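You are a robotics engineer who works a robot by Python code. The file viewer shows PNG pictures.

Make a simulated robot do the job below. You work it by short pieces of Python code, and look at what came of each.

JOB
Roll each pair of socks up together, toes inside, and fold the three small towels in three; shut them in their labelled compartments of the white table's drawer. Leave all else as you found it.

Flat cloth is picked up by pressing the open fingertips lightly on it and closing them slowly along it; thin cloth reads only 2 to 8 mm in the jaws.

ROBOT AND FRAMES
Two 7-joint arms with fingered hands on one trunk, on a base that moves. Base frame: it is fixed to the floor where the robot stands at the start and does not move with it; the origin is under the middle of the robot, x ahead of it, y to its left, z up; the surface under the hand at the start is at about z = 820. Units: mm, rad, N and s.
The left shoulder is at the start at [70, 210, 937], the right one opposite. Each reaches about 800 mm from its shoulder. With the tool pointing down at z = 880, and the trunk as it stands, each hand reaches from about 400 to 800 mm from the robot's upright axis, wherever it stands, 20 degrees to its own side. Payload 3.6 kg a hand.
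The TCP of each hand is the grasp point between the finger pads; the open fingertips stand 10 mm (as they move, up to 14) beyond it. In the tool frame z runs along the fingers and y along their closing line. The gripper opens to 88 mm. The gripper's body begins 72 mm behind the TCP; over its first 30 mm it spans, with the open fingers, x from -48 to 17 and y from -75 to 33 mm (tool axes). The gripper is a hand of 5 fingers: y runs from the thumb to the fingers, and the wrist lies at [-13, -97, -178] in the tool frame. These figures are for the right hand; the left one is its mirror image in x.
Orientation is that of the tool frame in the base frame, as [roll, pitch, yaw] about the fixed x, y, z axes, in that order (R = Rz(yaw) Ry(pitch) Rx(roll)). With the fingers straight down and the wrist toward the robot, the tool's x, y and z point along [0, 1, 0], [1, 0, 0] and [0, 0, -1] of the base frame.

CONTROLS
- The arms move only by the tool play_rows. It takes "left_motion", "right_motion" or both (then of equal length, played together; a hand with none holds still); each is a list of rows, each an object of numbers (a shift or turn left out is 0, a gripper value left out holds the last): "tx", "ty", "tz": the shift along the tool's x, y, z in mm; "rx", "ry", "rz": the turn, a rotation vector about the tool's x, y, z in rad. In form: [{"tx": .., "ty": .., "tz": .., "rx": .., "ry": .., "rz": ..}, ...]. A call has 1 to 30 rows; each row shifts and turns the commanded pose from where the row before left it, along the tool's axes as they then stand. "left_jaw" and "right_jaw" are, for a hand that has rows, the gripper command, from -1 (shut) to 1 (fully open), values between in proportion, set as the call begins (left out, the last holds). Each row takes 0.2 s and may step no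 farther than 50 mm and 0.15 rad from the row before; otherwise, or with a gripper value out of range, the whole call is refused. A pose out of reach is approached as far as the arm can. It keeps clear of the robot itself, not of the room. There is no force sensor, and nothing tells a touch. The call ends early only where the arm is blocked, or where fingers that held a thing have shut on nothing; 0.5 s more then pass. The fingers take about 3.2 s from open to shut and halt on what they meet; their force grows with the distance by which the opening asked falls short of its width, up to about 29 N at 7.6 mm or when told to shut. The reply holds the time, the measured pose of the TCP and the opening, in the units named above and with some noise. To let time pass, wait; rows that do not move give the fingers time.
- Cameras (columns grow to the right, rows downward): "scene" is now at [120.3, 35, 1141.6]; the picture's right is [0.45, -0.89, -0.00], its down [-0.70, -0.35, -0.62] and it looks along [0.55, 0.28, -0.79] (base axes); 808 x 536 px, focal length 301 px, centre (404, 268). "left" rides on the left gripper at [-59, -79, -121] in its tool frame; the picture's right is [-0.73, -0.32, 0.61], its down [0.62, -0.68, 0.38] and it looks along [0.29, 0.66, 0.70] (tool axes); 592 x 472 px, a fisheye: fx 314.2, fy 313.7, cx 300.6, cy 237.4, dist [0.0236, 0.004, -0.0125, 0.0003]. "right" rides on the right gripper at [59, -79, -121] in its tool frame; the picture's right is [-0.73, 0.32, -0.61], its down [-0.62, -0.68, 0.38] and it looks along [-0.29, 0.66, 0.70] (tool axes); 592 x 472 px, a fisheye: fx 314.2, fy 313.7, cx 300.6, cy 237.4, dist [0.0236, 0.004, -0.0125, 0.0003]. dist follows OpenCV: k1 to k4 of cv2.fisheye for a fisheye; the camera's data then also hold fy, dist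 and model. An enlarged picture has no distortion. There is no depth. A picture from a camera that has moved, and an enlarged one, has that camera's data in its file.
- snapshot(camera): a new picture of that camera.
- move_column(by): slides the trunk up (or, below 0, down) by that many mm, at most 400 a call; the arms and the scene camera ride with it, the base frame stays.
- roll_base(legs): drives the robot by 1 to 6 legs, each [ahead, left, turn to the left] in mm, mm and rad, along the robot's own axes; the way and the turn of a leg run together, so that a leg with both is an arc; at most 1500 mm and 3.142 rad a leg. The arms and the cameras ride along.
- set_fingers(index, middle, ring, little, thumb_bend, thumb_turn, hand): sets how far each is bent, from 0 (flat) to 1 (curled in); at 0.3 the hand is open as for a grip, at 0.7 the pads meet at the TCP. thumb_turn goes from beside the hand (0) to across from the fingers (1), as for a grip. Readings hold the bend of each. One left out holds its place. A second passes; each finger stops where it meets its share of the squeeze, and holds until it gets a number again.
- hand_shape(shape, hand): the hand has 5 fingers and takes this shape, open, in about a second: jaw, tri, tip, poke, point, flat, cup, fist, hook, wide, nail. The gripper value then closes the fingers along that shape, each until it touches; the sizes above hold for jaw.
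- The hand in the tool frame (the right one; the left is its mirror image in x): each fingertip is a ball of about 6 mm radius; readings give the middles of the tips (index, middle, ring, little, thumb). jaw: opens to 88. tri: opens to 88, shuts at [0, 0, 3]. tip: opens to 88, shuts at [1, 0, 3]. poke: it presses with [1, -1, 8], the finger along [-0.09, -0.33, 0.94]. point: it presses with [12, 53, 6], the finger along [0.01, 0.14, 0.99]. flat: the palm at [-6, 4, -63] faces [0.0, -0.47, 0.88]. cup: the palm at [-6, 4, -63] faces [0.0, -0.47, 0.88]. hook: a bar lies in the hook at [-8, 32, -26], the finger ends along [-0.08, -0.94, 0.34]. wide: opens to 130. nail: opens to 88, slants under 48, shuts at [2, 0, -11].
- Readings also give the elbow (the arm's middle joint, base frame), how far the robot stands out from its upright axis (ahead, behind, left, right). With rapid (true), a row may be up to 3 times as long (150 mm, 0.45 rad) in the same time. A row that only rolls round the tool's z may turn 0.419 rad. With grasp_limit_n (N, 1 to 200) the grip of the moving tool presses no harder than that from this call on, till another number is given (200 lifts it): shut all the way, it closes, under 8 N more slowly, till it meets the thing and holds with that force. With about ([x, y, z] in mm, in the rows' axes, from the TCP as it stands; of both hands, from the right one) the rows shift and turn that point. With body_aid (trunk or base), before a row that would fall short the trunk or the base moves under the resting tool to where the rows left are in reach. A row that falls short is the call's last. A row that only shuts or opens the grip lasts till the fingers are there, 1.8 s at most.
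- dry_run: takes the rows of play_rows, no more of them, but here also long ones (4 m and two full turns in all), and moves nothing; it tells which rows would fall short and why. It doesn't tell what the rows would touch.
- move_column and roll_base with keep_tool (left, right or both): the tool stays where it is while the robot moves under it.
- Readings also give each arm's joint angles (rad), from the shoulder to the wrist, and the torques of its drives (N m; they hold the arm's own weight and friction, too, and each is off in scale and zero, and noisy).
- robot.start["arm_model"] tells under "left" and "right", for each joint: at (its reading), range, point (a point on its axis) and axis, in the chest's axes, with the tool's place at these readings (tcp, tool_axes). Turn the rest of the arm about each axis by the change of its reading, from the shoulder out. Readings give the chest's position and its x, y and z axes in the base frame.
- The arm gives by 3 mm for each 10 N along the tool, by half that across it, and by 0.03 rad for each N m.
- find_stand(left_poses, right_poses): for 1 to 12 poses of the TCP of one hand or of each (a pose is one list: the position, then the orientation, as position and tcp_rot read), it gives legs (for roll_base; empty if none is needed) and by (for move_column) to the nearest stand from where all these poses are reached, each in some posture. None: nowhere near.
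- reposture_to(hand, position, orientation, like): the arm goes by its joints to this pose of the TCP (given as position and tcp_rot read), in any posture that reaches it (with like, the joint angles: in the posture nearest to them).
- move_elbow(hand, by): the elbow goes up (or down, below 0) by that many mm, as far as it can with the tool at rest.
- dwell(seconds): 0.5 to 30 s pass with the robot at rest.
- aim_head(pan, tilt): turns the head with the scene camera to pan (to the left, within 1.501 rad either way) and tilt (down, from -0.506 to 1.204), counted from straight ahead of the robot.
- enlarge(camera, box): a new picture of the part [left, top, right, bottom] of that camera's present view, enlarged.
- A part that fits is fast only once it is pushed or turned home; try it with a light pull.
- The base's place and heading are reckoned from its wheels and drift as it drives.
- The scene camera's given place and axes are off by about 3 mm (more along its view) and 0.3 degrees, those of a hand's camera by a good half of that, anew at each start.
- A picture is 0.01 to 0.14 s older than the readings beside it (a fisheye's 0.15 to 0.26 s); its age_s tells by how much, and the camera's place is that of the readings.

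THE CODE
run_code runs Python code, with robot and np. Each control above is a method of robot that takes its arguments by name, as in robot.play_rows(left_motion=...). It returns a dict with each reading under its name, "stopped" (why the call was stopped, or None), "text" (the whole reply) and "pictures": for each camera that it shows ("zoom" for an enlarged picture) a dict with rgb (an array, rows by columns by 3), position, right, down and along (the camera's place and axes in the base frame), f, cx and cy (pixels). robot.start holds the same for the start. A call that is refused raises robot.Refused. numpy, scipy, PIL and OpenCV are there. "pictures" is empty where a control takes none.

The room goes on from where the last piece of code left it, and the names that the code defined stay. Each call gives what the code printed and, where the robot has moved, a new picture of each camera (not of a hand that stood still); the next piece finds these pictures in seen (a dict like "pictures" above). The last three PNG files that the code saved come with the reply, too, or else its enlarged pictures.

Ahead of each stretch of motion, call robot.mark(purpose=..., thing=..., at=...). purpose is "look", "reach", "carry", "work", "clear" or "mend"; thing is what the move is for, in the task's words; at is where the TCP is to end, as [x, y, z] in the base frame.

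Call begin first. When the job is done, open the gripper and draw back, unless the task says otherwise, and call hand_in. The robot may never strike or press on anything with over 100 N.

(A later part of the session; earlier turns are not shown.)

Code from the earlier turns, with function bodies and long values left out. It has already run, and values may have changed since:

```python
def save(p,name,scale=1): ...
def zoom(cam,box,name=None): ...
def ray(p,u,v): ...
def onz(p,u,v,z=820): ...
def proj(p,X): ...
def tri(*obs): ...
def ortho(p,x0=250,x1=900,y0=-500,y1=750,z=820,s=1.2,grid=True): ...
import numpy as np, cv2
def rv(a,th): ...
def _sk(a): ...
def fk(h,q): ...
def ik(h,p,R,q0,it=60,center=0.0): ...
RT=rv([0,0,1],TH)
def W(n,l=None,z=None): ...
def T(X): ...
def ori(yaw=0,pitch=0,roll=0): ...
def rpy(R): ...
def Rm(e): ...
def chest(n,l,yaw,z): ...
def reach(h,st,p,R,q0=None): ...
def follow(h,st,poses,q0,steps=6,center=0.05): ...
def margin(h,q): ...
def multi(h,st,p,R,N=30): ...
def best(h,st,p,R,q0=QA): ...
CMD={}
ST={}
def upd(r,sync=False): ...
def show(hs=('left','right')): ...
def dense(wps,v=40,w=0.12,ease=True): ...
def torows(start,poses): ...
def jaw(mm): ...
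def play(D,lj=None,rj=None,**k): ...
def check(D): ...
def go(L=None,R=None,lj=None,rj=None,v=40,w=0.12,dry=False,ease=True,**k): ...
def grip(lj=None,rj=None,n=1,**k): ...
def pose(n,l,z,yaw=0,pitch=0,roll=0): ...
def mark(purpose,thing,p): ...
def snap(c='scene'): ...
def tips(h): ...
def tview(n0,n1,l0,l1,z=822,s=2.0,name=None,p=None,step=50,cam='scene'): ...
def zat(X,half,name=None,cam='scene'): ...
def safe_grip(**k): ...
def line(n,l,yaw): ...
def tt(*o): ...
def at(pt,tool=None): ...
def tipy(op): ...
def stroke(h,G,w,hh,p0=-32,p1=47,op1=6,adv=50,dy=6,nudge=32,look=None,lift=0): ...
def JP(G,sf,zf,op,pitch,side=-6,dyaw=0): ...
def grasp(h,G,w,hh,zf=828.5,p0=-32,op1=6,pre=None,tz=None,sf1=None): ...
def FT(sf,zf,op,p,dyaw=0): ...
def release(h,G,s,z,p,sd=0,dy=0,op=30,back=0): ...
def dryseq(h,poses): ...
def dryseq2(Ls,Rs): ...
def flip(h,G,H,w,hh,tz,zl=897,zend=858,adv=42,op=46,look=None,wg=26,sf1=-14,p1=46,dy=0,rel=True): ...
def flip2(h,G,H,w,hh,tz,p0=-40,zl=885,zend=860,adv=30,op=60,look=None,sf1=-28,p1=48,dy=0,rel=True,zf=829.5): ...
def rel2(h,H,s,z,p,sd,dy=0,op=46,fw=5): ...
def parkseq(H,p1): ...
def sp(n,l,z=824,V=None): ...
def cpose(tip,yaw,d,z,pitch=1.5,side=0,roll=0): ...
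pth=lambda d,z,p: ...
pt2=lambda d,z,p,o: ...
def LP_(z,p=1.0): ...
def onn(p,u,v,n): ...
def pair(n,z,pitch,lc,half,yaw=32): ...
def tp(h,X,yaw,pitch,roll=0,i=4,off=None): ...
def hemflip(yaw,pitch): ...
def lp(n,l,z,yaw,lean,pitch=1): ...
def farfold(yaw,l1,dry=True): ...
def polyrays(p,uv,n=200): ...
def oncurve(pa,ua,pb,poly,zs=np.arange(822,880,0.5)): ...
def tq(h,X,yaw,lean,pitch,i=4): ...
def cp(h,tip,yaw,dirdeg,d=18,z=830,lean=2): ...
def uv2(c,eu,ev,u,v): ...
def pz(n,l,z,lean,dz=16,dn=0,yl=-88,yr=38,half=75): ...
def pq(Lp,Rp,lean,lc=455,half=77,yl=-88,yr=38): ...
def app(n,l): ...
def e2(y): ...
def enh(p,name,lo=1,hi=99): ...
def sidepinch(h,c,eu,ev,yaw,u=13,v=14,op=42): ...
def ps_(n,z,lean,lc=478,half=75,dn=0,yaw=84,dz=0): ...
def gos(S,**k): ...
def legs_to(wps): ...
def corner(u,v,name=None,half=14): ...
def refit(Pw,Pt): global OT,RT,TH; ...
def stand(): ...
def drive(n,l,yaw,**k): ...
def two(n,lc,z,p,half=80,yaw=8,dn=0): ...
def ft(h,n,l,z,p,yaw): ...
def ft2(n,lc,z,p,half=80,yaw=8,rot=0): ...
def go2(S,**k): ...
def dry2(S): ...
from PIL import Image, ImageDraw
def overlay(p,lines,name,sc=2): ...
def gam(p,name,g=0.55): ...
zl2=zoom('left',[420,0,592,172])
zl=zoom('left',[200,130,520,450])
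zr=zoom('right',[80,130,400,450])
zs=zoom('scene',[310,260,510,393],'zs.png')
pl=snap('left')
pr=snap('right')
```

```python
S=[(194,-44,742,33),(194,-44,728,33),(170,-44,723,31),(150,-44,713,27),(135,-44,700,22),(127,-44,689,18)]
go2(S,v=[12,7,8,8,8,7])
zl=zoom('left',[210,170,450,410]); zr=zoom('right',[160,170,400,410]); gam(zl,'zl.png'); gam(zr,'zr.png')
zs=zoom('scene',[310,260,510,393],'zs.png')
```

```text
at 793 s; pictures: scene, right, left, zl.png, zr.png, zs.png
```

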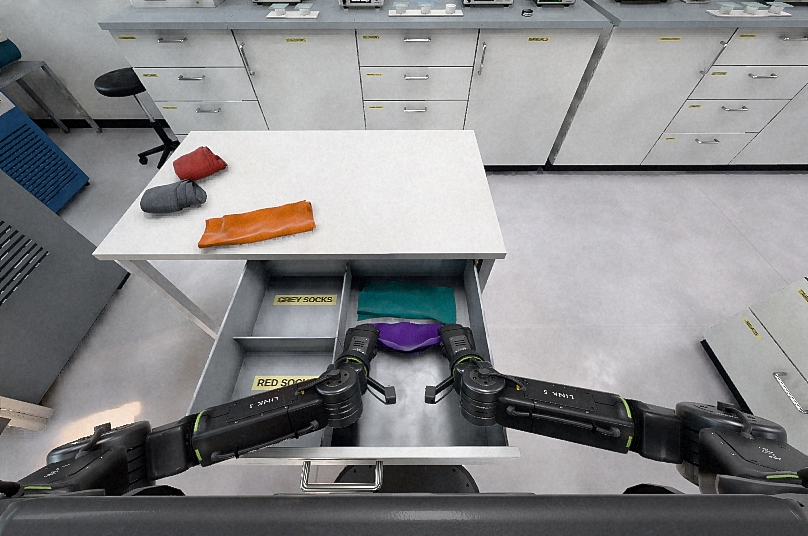

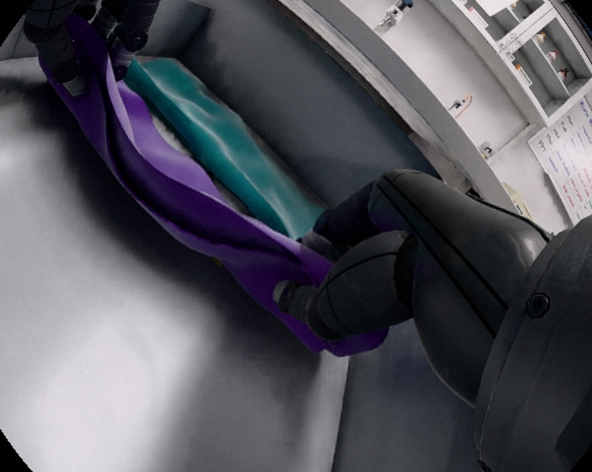

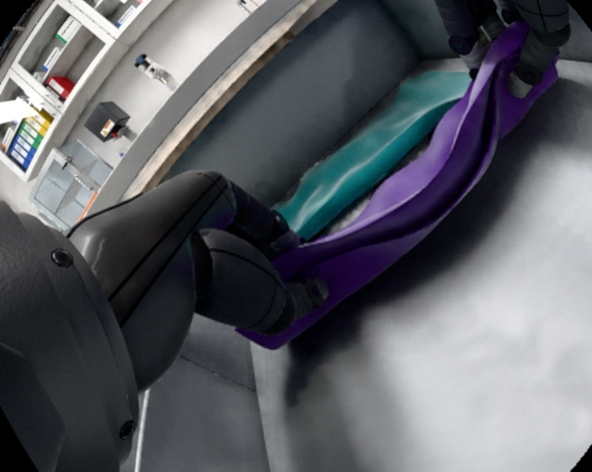

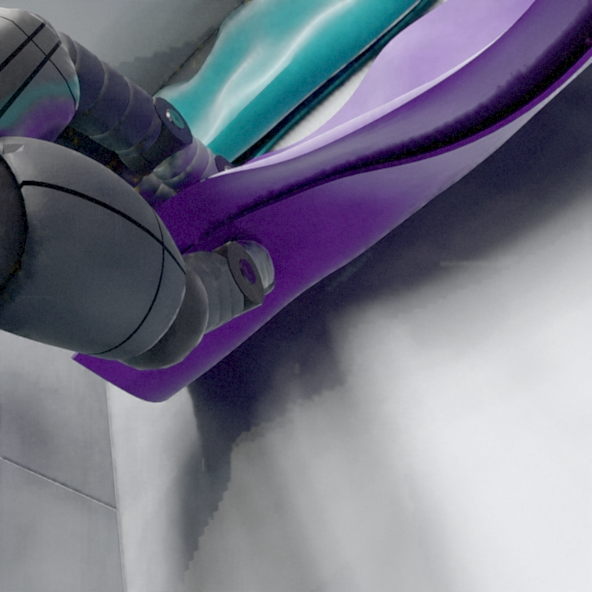

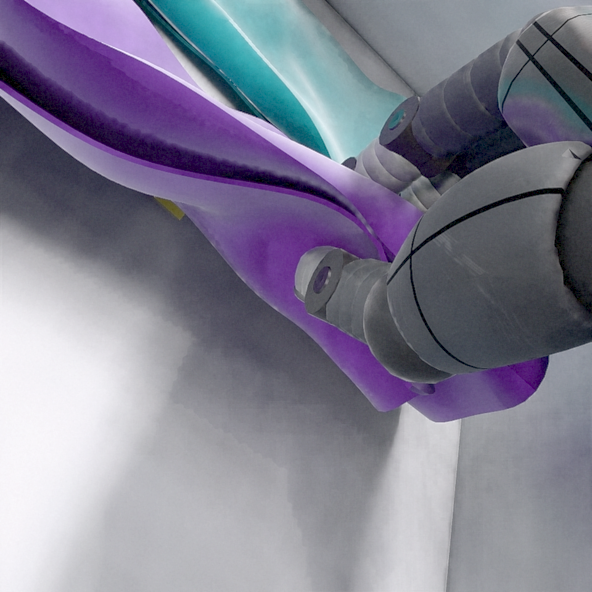

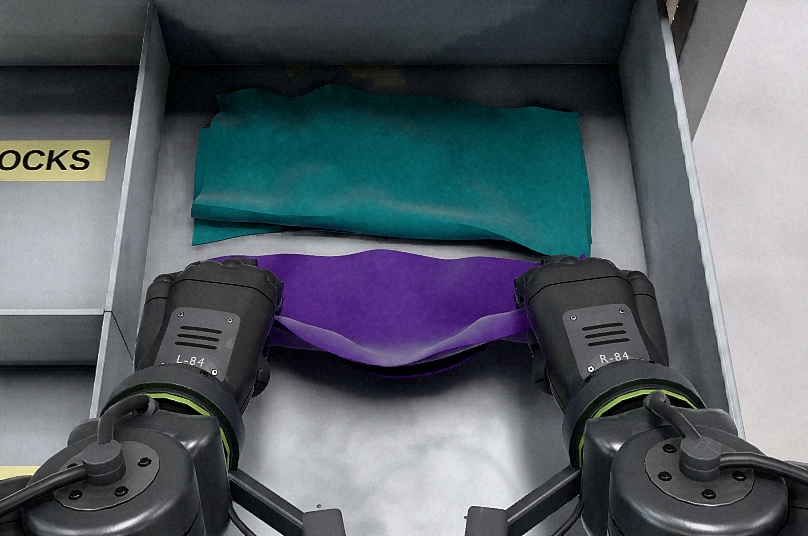

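```python
mark('clear','purple towel',ft2(200,-44,880,28)[1])
for h in ('right','left'):
    upd(robot.set_fingers(index=0.68,middle=0.68,thumb_bend=0.05,hand=h)); print(ST[h+'_bend'],ST[h+'_opening'])
zs=zoom('scene',[310,260,510,393],'zs.png')
```

```text
[0.68, 0.68, 0.67, 0.67, 0.29, 0.95] 51.2
[0.68, 0.67, 0.68, 0.68, 0.19, 0.96] 53.3
at 796 s; pictures: scene, right, left, zs.png
```

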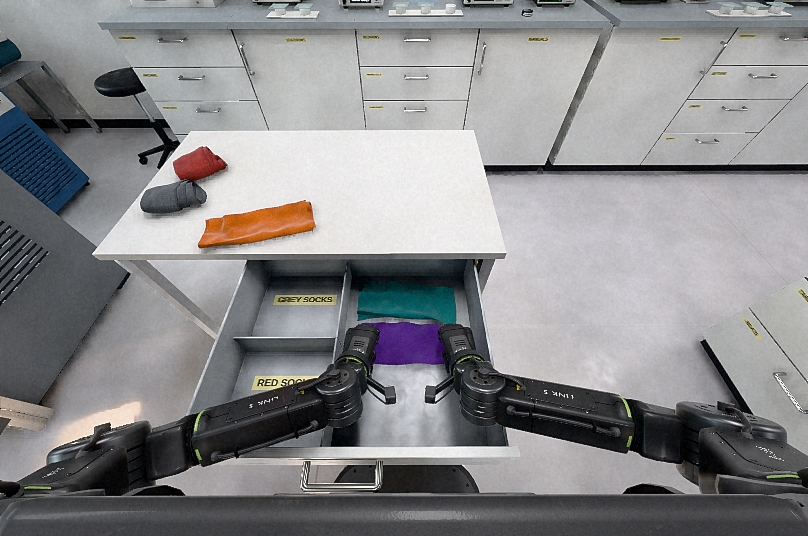

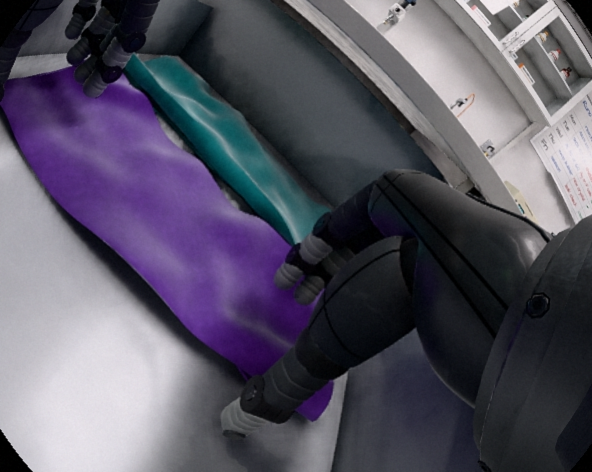

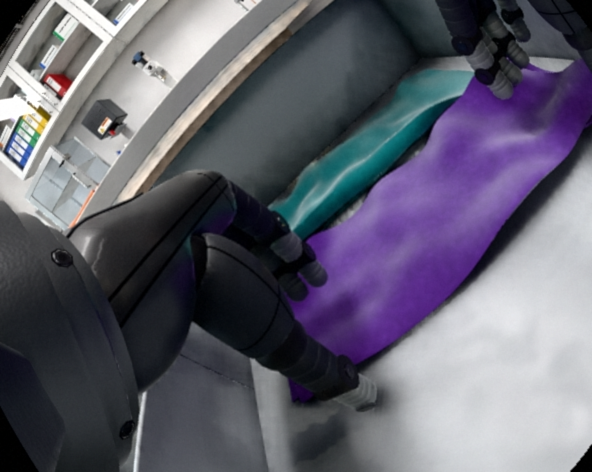

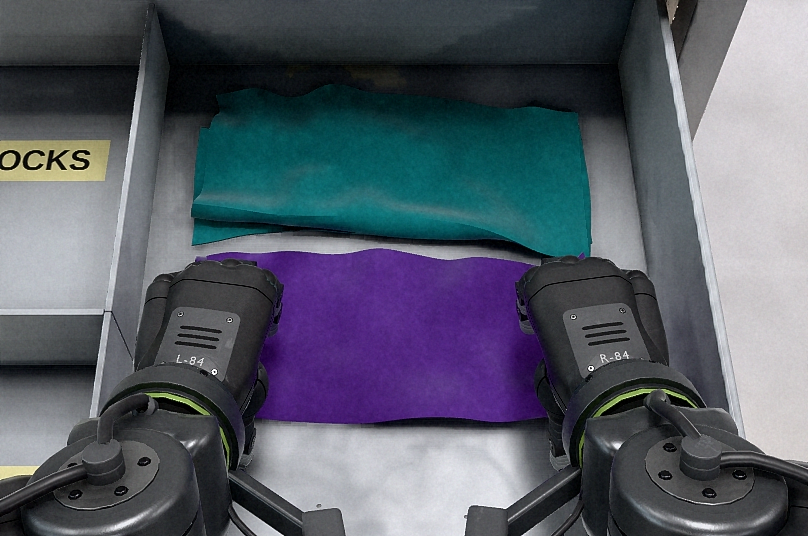

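```python
go2([(132,-44,730,18),(175,-30,815,17),(235,20,880,10,80,8,4)],v=[16,35,38])
mark('reach','orange towel',ft2(351,309,827,4,80,8,12)[1])
drive(-300,125,0)
print(stand()); show()
zs=zoom('scene',[390,250,600,390],'zs.png')
tview(230,560,-300,480,s=1.6,name='tv.png',z=823)
```

```text
(-299.9, 127.0, 0.03, 1133.0)
left T [198.3 263.4 882.1] err [0. 0. 0.] rot 0.000 open 58.2 q [ 1.01  0.85 -1.26  2.21  0.43 -1.39  1.24] elb [ -39.  550. 1021.]
right T [210.  105.8 882.6] err [0. 0. 0.] rot 0.000 open 58.0 q [ 1.13  0.56 -1.39  2.05  0.44 -1.39  1.25] elb [  18. -223. 1021.]
at 800 s; pictures: scene, right, left, zs.png, tv.png
```

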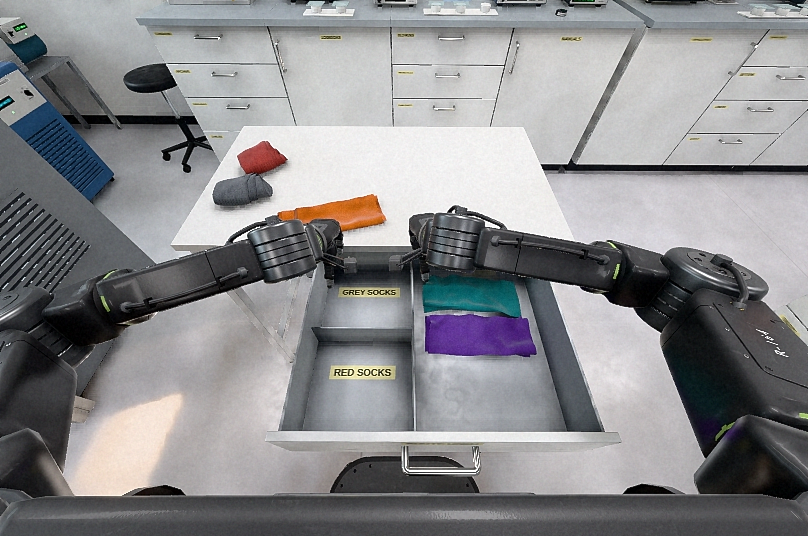

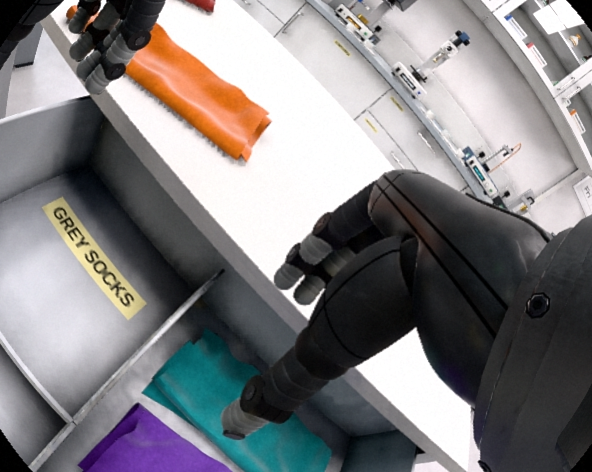

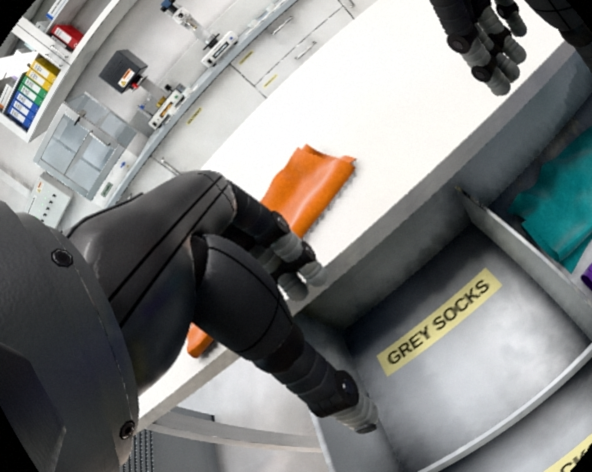

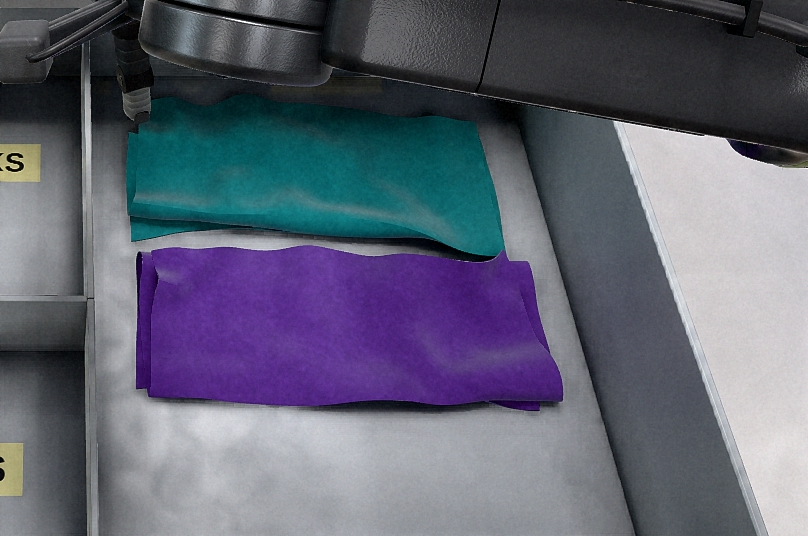

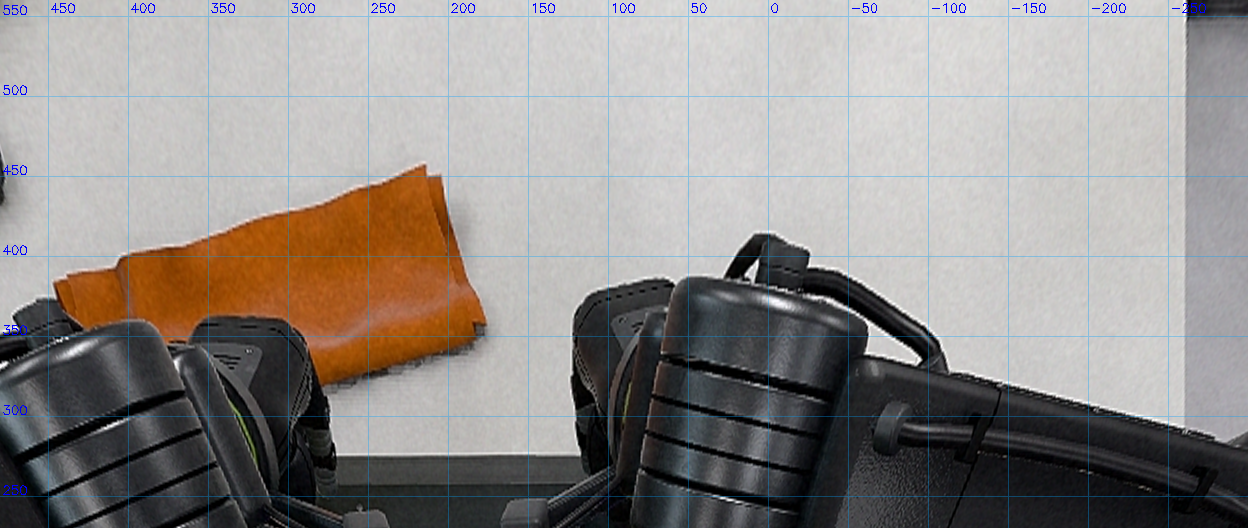

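```python
zl=zoom('left',[275,125,375,215],'zl.png'); zr=zoom('right',[205,85,295,175],'zr.png')
print('purple near edge',[T(onz(zs,u,v,665)).round(0).tolist() for u,v in [(152,397),(330,404),(540,410)]],'walls',[T(onz(zs,u,v,661)).round(0).tolist() for u,v in [(98,530),(515,110),(636,534)]])
s=snap('scene'); print('panel',[T(onz(s,u,v,793.5)).round(0).tolist() for u,v in [(268,431.5),(617,432.5)]])
S1=[(320,270,868,5,80,8,10),(352,309,846,3,80,8,13),(352,309,827,3,80,8,13)]
S2=[(335,230,827.2,4,80,8,3),(310,170,827,22,80,8,0),(276,140,826.8,55,80,7,0)]
S3=[(245,135,848,46),(195,90,846,34),(140,-20,815,24),(90,-44,750,16),(85,-44,728,15),(60,-44,723,12),(40,-44,713,7),(27,-44,700,2),(20,-44,689,-2)]
print(dry2(S1+S2+S3))
```

```text
purple near edge [[85.0, 74.0, 665.0], [81.0, -32.0, 665.0], [78.0, -158.0, 665.0]] walls [[9.0, 108.0, 661.0], [300.0, -197.0, 661.0], [8.0, -196.0, 661.0]]
panel [[-94.0, 350.0, 794.0], [-94.0, -209.0, 794.0]]
every row is in reach
at 800 s; pictures: scene, zl.png, zr.png
```

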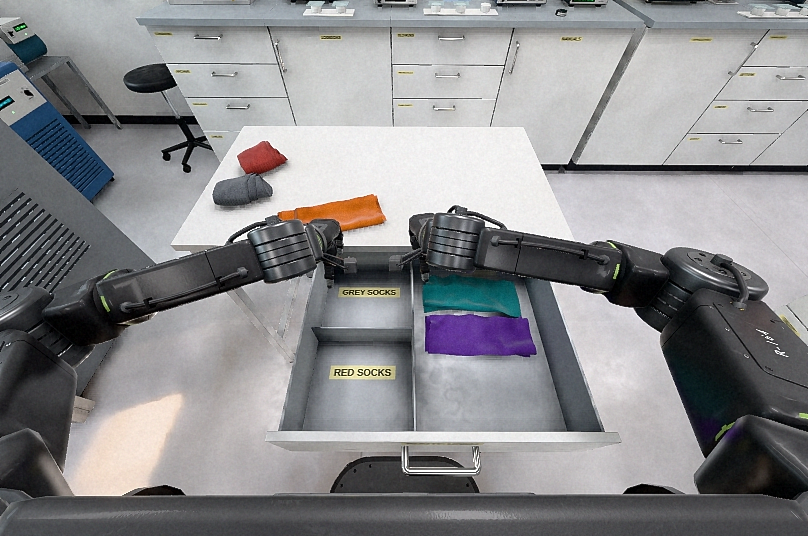

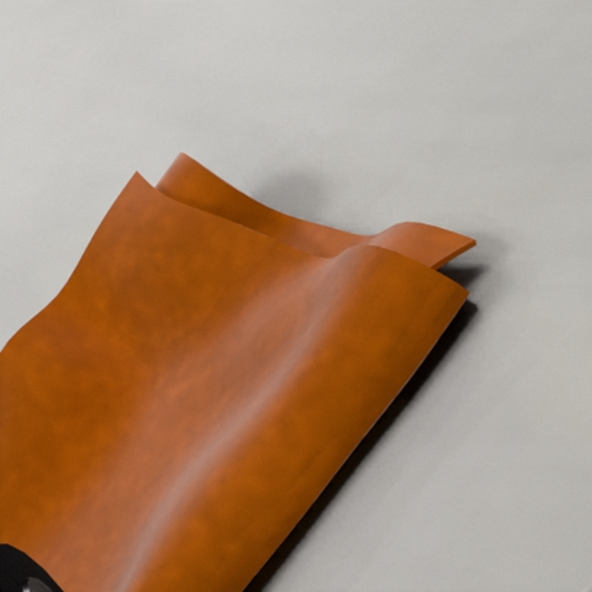

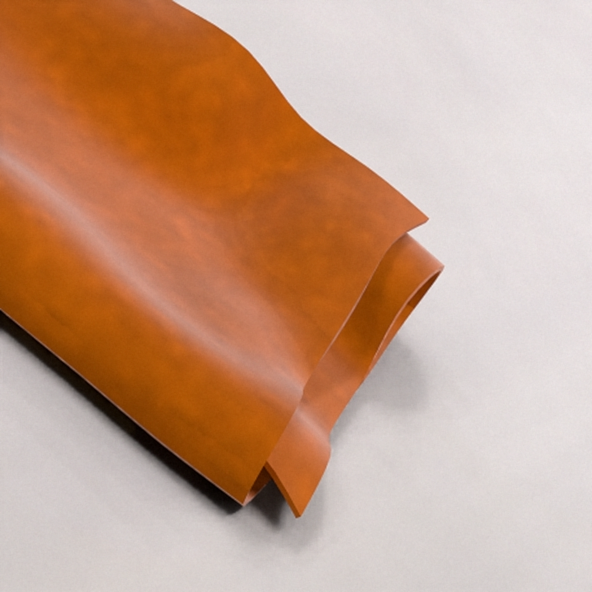

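```python
go2(S1,v=[38,20,7])
show()
for h in ('left','right'): print(ST[h+'_fingertips'],tips(h)[[0,1,4]].round(1).tolist())
```

```text
left T [326.6 380.8 831.6] err [ 0.6 -3.4  1.5] rot 0.006 open 58.2 q [ 1.04  0.81 -1.2   1.55  0.68 -1.06  0.91] elb [ -28.  543. 1026.]
right T [362.8 228.5 831.2] err [ 1.2 -1.5  1.1] rot 0.009 open 57.3 q [ 1.27 -0.09 -1.46  0.79  0.84 -0.86  0.7 ] elb [  59.  -28. 1047.]
[[-4.0, 7.4, 3.0], [8.7, 7.5, 3.6], [23.2, 8.7, 0.2], [35.3, 10.1, -10.8], [-1.3, -64.2, -4.6]] [[334.5, 377.5, 829.0], [333.6, 390.2, 828.5], [262.6, 374.0, 832.7]]
[[5.1, 7.6, 2.7], [-9.0, 8.1, 3.5], [-22.5, 8.6, 0.2], [-36.4, 10.6, -10.0], [1.5, -64.5, -5.1]] [[368.2, 236.0, 829.0], [373.8, 223.0, 828.1], [301.8, 206.9, 832.6]]
at 804 s; pictures: scene, right, left
```

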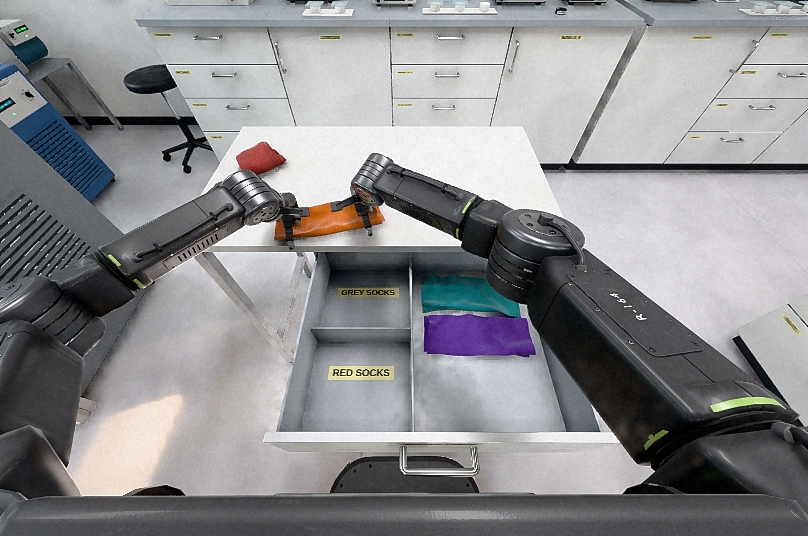

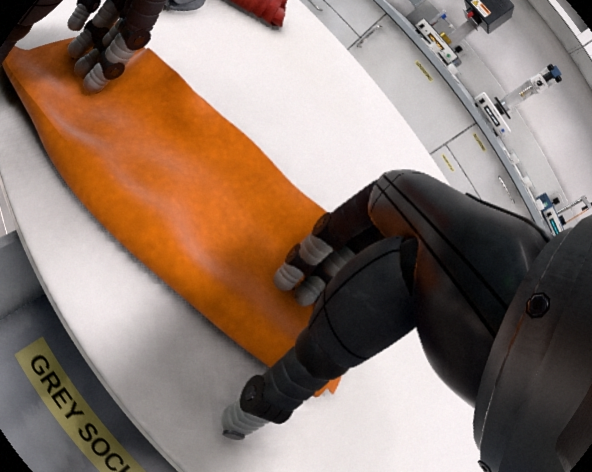

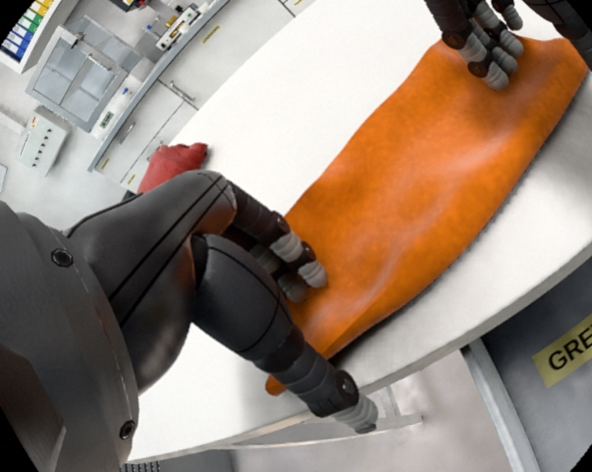

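```python
print(stand(),ST['chest position'],ST['chest axes'],ST['head pan, tilt'])
s2=snap('scene'); print(np.round(np.array(s2['position'])-s['position'],1),np.round(np.array(s2['along'])-s['along'],4))
print('panel',[T(onz(s2,u,v,793.5)).round(0).tolist() for u,v in [(265.5,432),(615,433)]])
zz=zoom('scene',[250,410,310,450],'zz.png')
print(T(onz(zz,404,268,793.5)))
```

```text
(-299.9, 127.2, 0.03, 1133.0) [1369.0, -124.6, 1133.0] [[-0.9544, 0.2986, -0.0029], [-0.2986, -0.9544, -0.0013], [-0.0032, -0.0003, 1.0]] [0.0, 0.922]
[ 0.9  6.7 -0.2] [-0. -0. -0.]
panel [[-93.0, 350.0, 794.0], [-94.0, -208.0, 794.0]]
[-90.6 327.9 793.5]
at 804 s; pictures: zz.png
```

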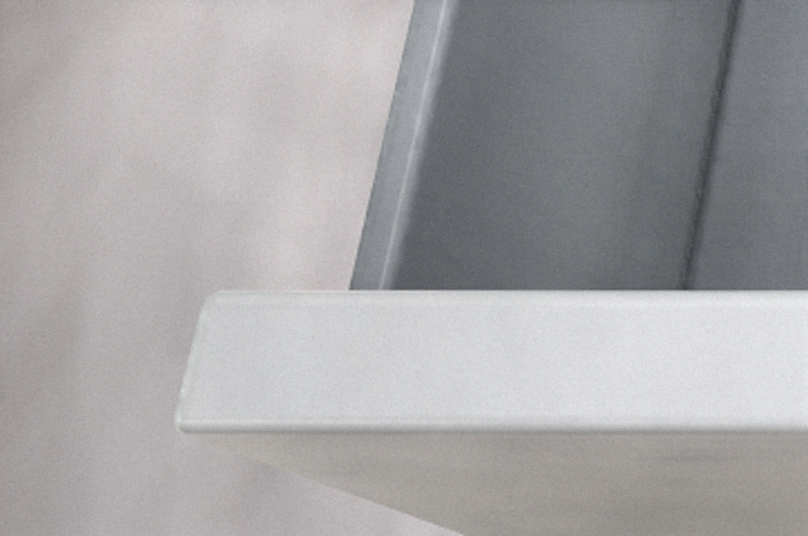

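```python
print(T(ST['chest position']),ST['left_joint torques'],ST['right_joint torques'])
print([T(onz(s2,u,v,0)).round(0).tolist() for u,v in [(155,262),(75,400)]])
mark('work','orange towel',ft2(276,140,827,55)[1])
go2(S2,v=[12,11,9],w=0.1)
show(); print(T(ST['chest position']))
for h in ('left','right'): print(ST[h+'_fingertips'],tips(h)[[0,1,4]].round(1).tolist())
Ln=[((276,10,820.5),(276,270,820.5),'red'),((256,10,821),(256,270,821),'yellow'),((236,10,821),(236,270,821),'cyan')]
zs=zat((280,140,820),90); overlay(zs,Ln,'os.png',1)
```

```text
[-298.6  129.2 1133. ] [13.6, 2.09, 5.39, 0.65, -0.29, 0.34, -0.05] [8.78, -1.64, 2.14, 0.77, -0.13, 0.18, -0.04]
[[873.0, 1533.0, 0.0], [141.0, 1501.0, 0.0]]
left T [268.2 214.5 822.6] err [-0.2 -4.4  0.3] rot 0.006 open 58.8 q [ 0.54  0.61 -1.22  1.77 -1.   -0.96  1.77] elb [-86. 492. 909.]
right T [268.1  58.1 822.3] err [-0.3 -3.   0. ] rot 0.007 open 58.8 q [ 0.84  0.61 -1.61  1.75 -0.87 -1.18  1.93] elb [ -33. -233.  952.]
[-299.6   127.74 1133.  ]
[[-5.2, 9.0, 2.8], [9.2, 8.0, 4.5], [23.2, 8.7, 0.2], [35.3, 10.1, -10.8], [-1.3, -64.2, -4.6]] [[274.9, 208.4, 828.3], [277.5, 222.6, 826.6], [227.7, 218.5, 772.7]]
[[5.3, 9.3, 4.7], [-9.6, 9.6, 4.2], [-22.5, 8.6, 0.2], [-36.4, 10.6, -10.0], [1.5, -64.5, -5.1]] [[276.5, 64.5, 827.2], [278.2, 49.7, 827.7], [226.9, 54.7, 772.5]]
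at 808 s; pictures: scene, right, left, os.png
```

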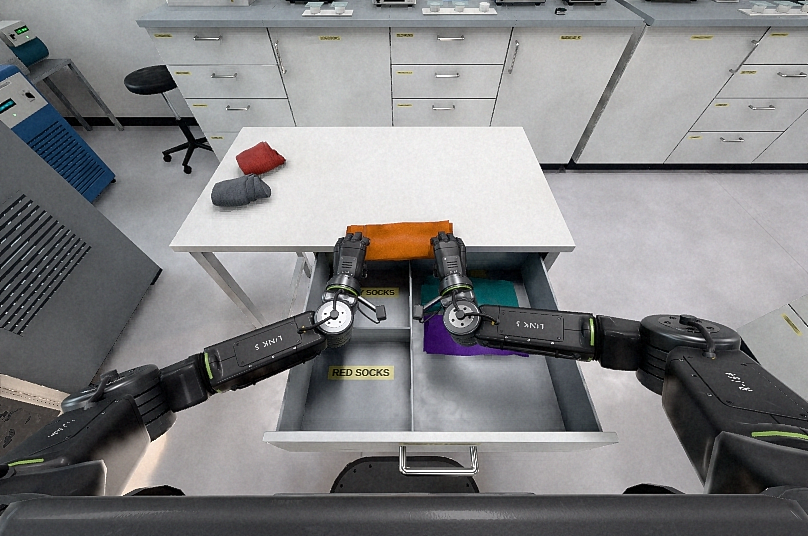

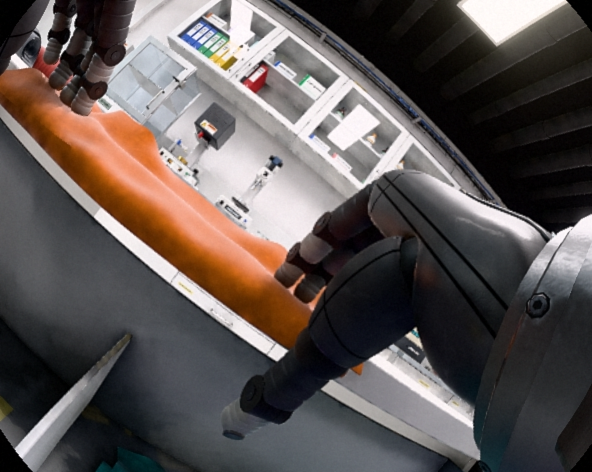

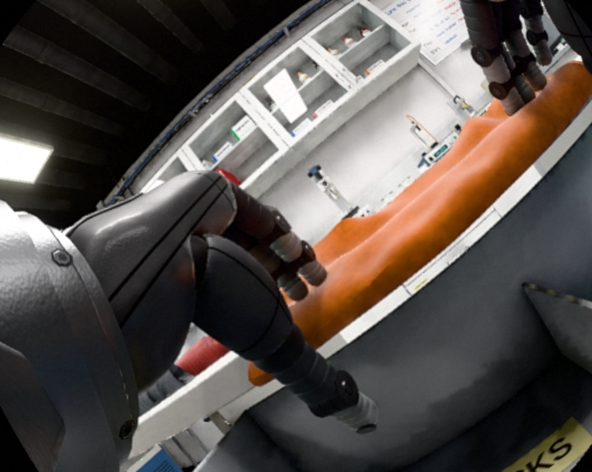

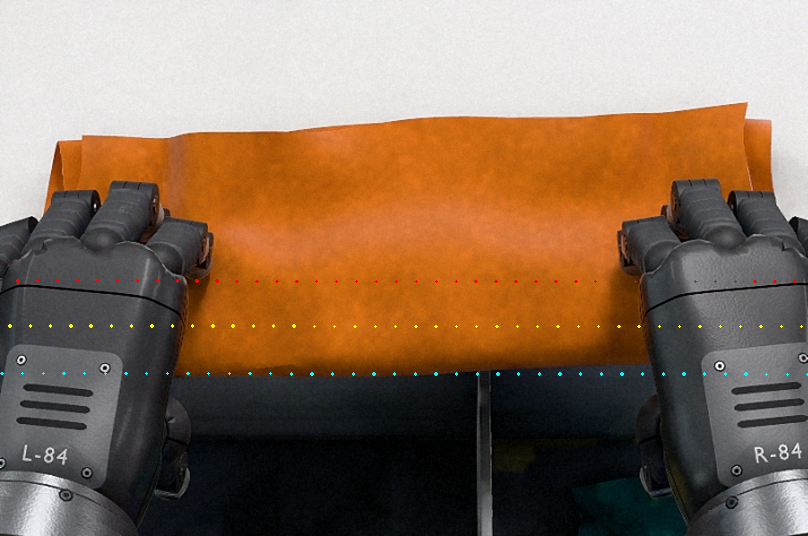

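```python
for h in ('left','right'): CMD[h]=(CMD[h][0]+RT@np.array([0,-3.7,0]),CMD[h][1])
Ln=[]
for (u,v) in [(185,375),(630,366)]:
    for z,c in ((815,'red'),(810,'yellow'),(805,'cyan'),(800,'blue')):
        X=T(onz(zs,u,v,z)); print(z,X.round(1)); Ln.append((X+[0,-12,0],X+[0,12,0],c))
zl=zoom('left',[230,200,430,400]); zr=zoom('right',[170,200,370,400])
overlay(zl,Ln,'ol.png',1); overlay(zr,Ln,'or.png',1)
```

```text
815 [240.2 211.9 815. ]
810 [244.2 212.8 810. ]
805 [248.2 213.6 805. ]
800 [252.1 214.4 800. ]
815 [244.1  66.6 815. ]
810 [248.1  66.  810. ]
805 [252.2  65.4 805. ]
800 [256.2  64.8 800. ]
at 808 s; pictures: ol.png, or.png
```

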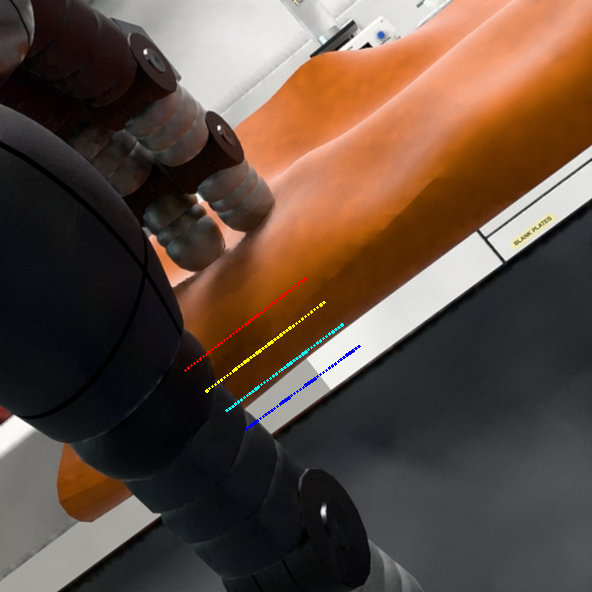

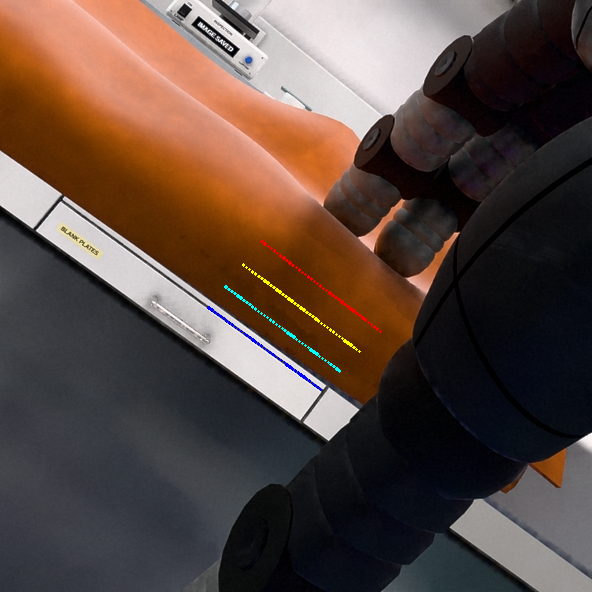

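```python
PL=ft('left',274,216.3,827,63,-7); PR=ft('right',273,56.3,827,73,7)
print(dryseq2([PL],[PR]))
go(L=[PL],R=[PR],v=10,w=0.08)
show()
zl=zoom('left',[230,200,470,440],'zl.png'); zr=zoom('right',[130,200,370,440],'zr.png')
for h in ('left','right'): print(ST[h+'_fingertips'],tips(h)[[0,1,4]].round(1).tolist())
```

```text
every row is in reach
left T [267.3 215.  822.2] err [ 0.2 -0.2  0.7] rot 0.005 open 58.6 q [ 0.51  0.58 -1.24  1.68 -1.25 -0.99  1.95] elb [-91. 484. 901.]
right T [266.7  58.3 820. ] err [-0.4  0.7 -0.4] rot 0.006 open 58.8 q [ 0.62  0.51 -1.44  1.51 -1.41 -1.2   2.16] elb [ -65. -207.  905.]
[[-5.2, 9.0, 2.8], [9.2, 8.0, 4.5], [23.2, 8.7, 0.2], [35.3, 10.1, -10.8], [-1.3, -64.2, -4.6]] [[273.2, 209.0, 828.9], [276.0, 223.1, 827.3], [234.3, 218.0, 767.0]]
[[5.3, 9.3, 4.7], [-9.6, 9.6, 4.2], [-23.0, 9.1, 0.9], [-36.4, 10.6, -10.0], [1.5, -64.5, -5.1]] [[273.1, 64.4, 827.5], [274.6, 49.6, 827.9], [243.0, 57.0, 759.8]]
at 811 s; pictures: scene, right, left, zl.png, zr.png
```

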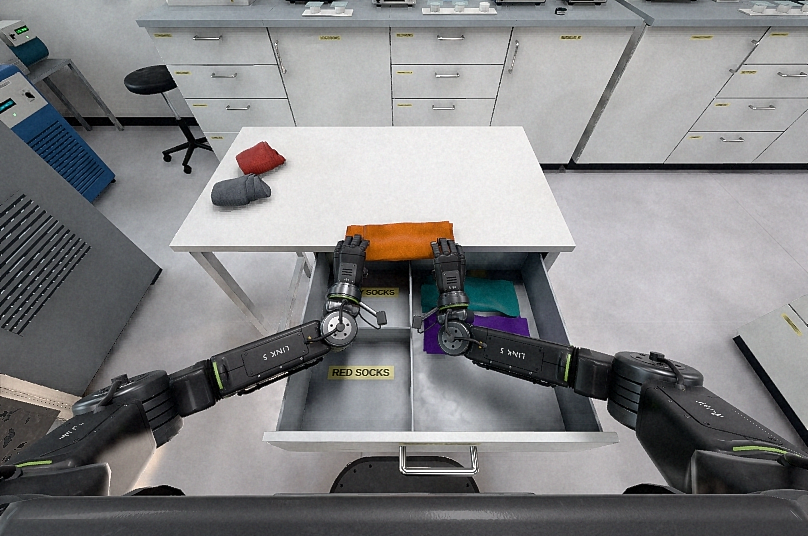

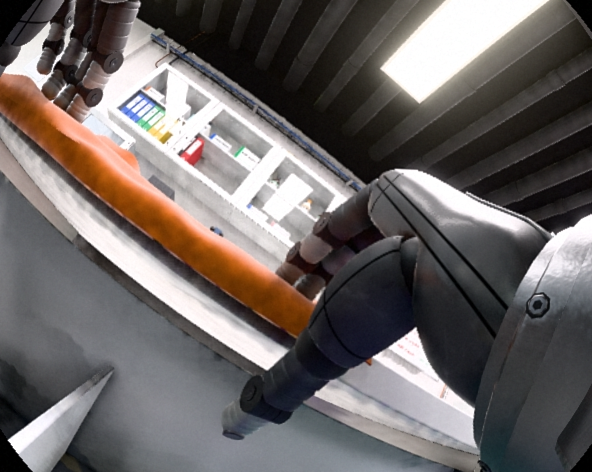

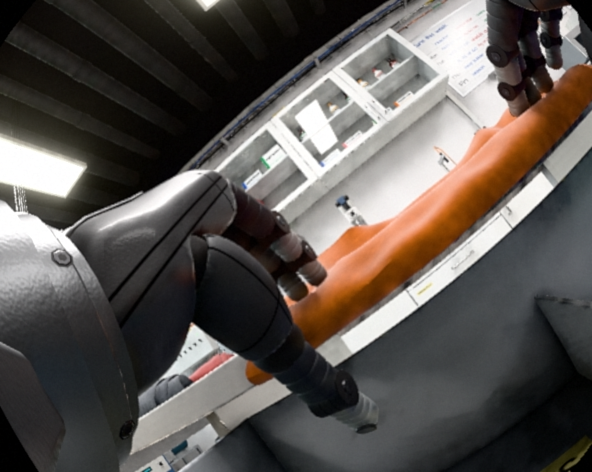

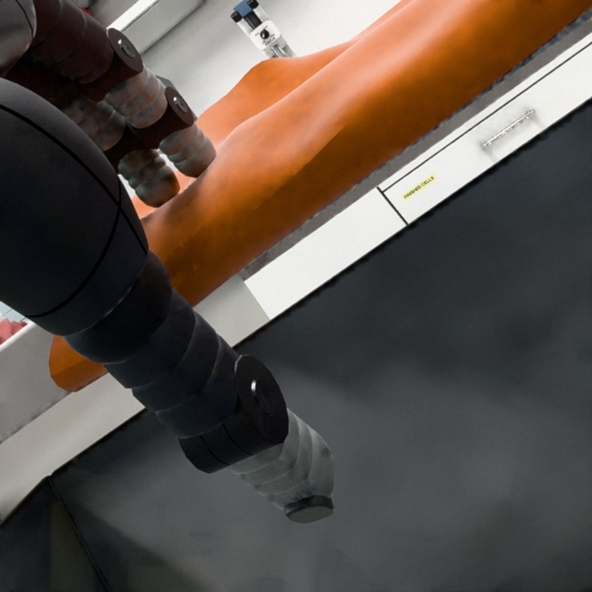

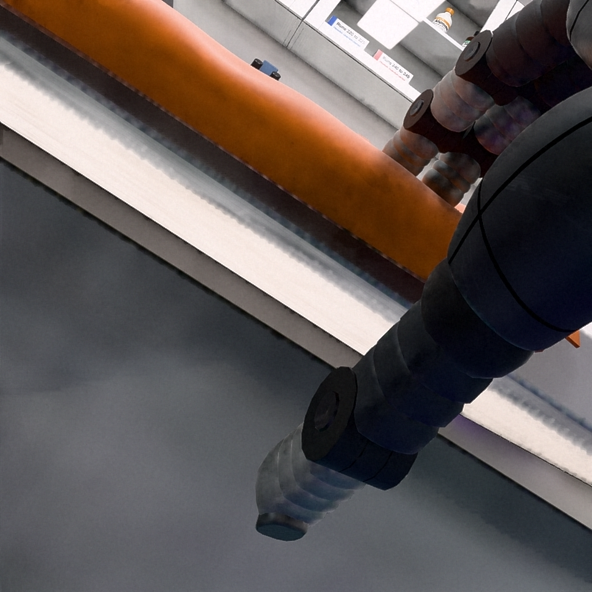

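```python
for h in ('left','right'):
    upd(robot.set_fingers(thumb_bend=0.8,hand=h)); print(ST[h+'_bend'],ST[h+'_fingertips'],ST[h+'_opening'])
```

```text
[0.68, 0.67, 0.68, 0.68, 0.65, 1.0] [[-5.2, 9.0, 2.8], [9.2, 8.0, 4.5], [23.2, 8.7, 0.2], [35.3, 10.1, -10.8], [0.0, -9.6, 2.2]] 3.8
[0.66, 0.66, 0.67, 0.67, 0.72, 1.0] [[5.0, 8.9, 4.2], [-9.6, 9.6, 4.2], [-23.1, 9.9, 1.4], [-36.4, 10.6, -10.0], [-0.8, -5.2, 1.6]] 0.4
at 813 s; pictures: scene, right, left
```

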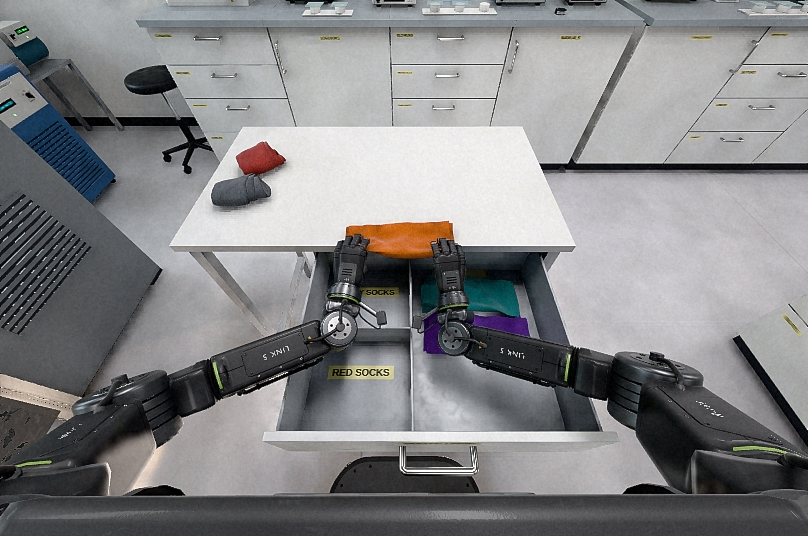

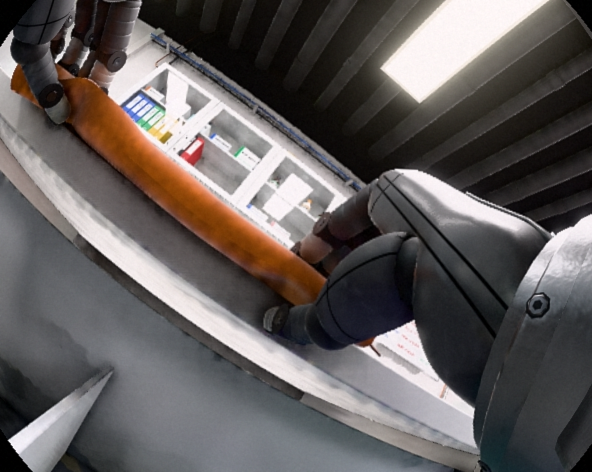

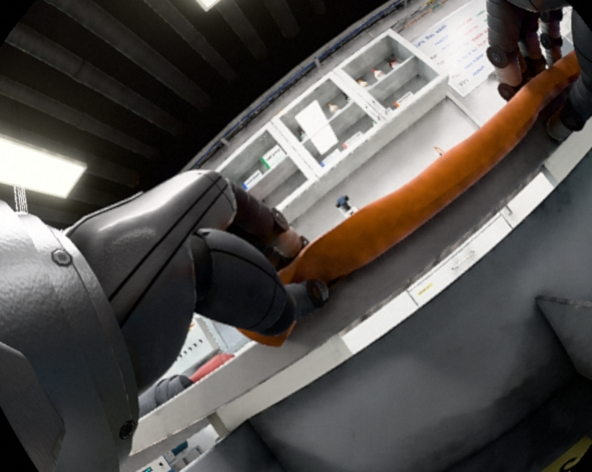

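```python
mark('carry','orange towel',ft2(20,-44,689,-2)[1])
go2([(268,136,834,64,80,7),(240,130,850,50)],v=[4,10],w=0.1)
for h in ('left','right'): print(ST[h+'_bend'],ST[h+'_fingertips'])
ok=all(ST[h+'_bend'][4]<0.77 for h in ('left','right'))
if ok:
    go2([(195,90,848,36),(140,-20,820,25),(95,-44,775,18),(88,-44,748,16)],v=[20,28,22,14])
    show()
    zs=zoom('scene',[390,280,600,420],'zs.png')
```

```text
[0.62, 0.64, 0.68, 0.68, 0.73, 1.0] [[-4.1, 13.8, 3.8], [8.9, 10.3, 3.0], [23.2, 8.7, 0.2], [35.3, 10.1, -10.8], [-1.8, 0.5, 0.3]]
[0.61, 0.64, 0.67, 0.67, 0.74, 1.0] [[4.8, 13.7, 5.0], [-8.9, 10.7, 3.7], [-23.1, 9.5, 1.2], [-36.4, 10.6, -10.0], [2.0, 1.9, 0.3]]
left T [ 79.9  35.4 748.5] err [ 0.8  0.2 -0.7] rot 0.003 open 0.0 q [ 0.   -0.02 -1.    1.88 -0.7  -1.26  0.85] elb [-215.  308.  827.]
right T [  79.  -123.2  747.4] err [-0.1  0.  -1.8] rot 0.007 open 0.0 q [ 0.48  1.33 -1.42  2.27 -0.39 -0.85  1.68] elb [-182. -373. 1046.]
at 819 s; pictures: scene, right, left, zs.png
```

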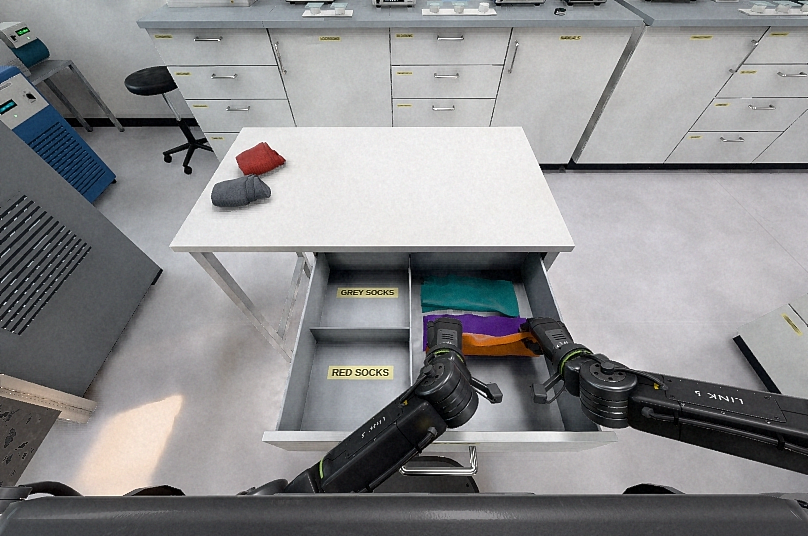

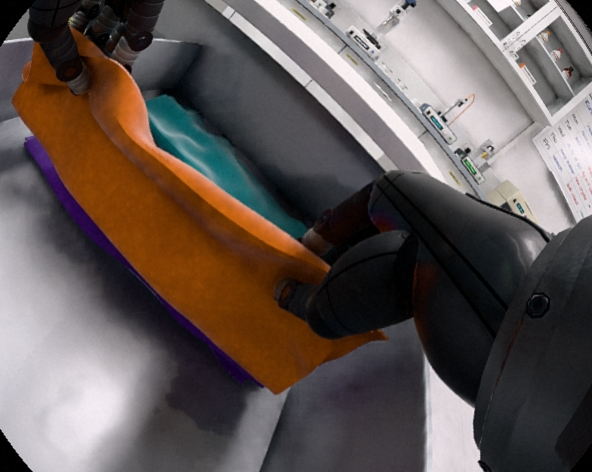

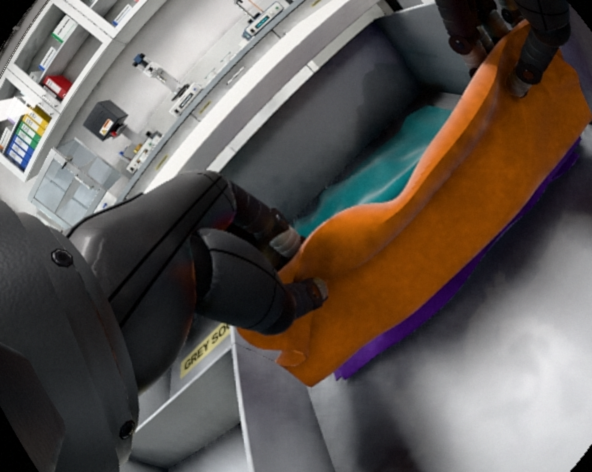

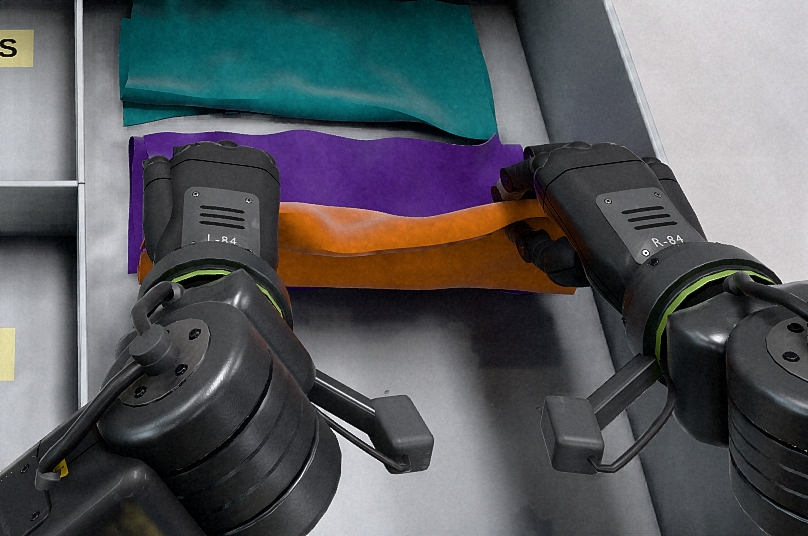

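```python
pl=snap('left'); pr=snap('right')
print(tt((pr,277,394),(zs,573,293)), tt((pl,311,386),(pr,12,100)))
upd(robot.move_elbow(hand='left',by=130)); show()
S3=[(88,-44,729,15),(62,-44,723,12),(41,-44,713,7),(27,-44,700,2),(19,-44,689,-2)]
print(dry2(S3))
zl=zoom('left',[210,230,390,410],'zl.png')
```

```text
(array([  71. , -172.1,  685.3]), [0.6, 0.6]) (array([ 60.4,  72.7, 715.9]), [0.9, 0.9])
left T [ 79.8  35.7 749. ] err [ 0.6  0.5 -0.2] rot 0.005 open 0.0 q [ 0.18  0.08 -1.17  1.88 -0.6  -1.39  1.02] elb [-165.  335.  832.]
right T [  79.  -123.2  747.5] err [-0.1  0.  -1.7] rot 0.007 open 0.0 q [ 0.48  1.33 -1.42  2.28 -0.39 -0.85  1.68] elb [-182. -373. 1046.]
every row is in reach
at 820 s; pictures: scene, zl.png
```

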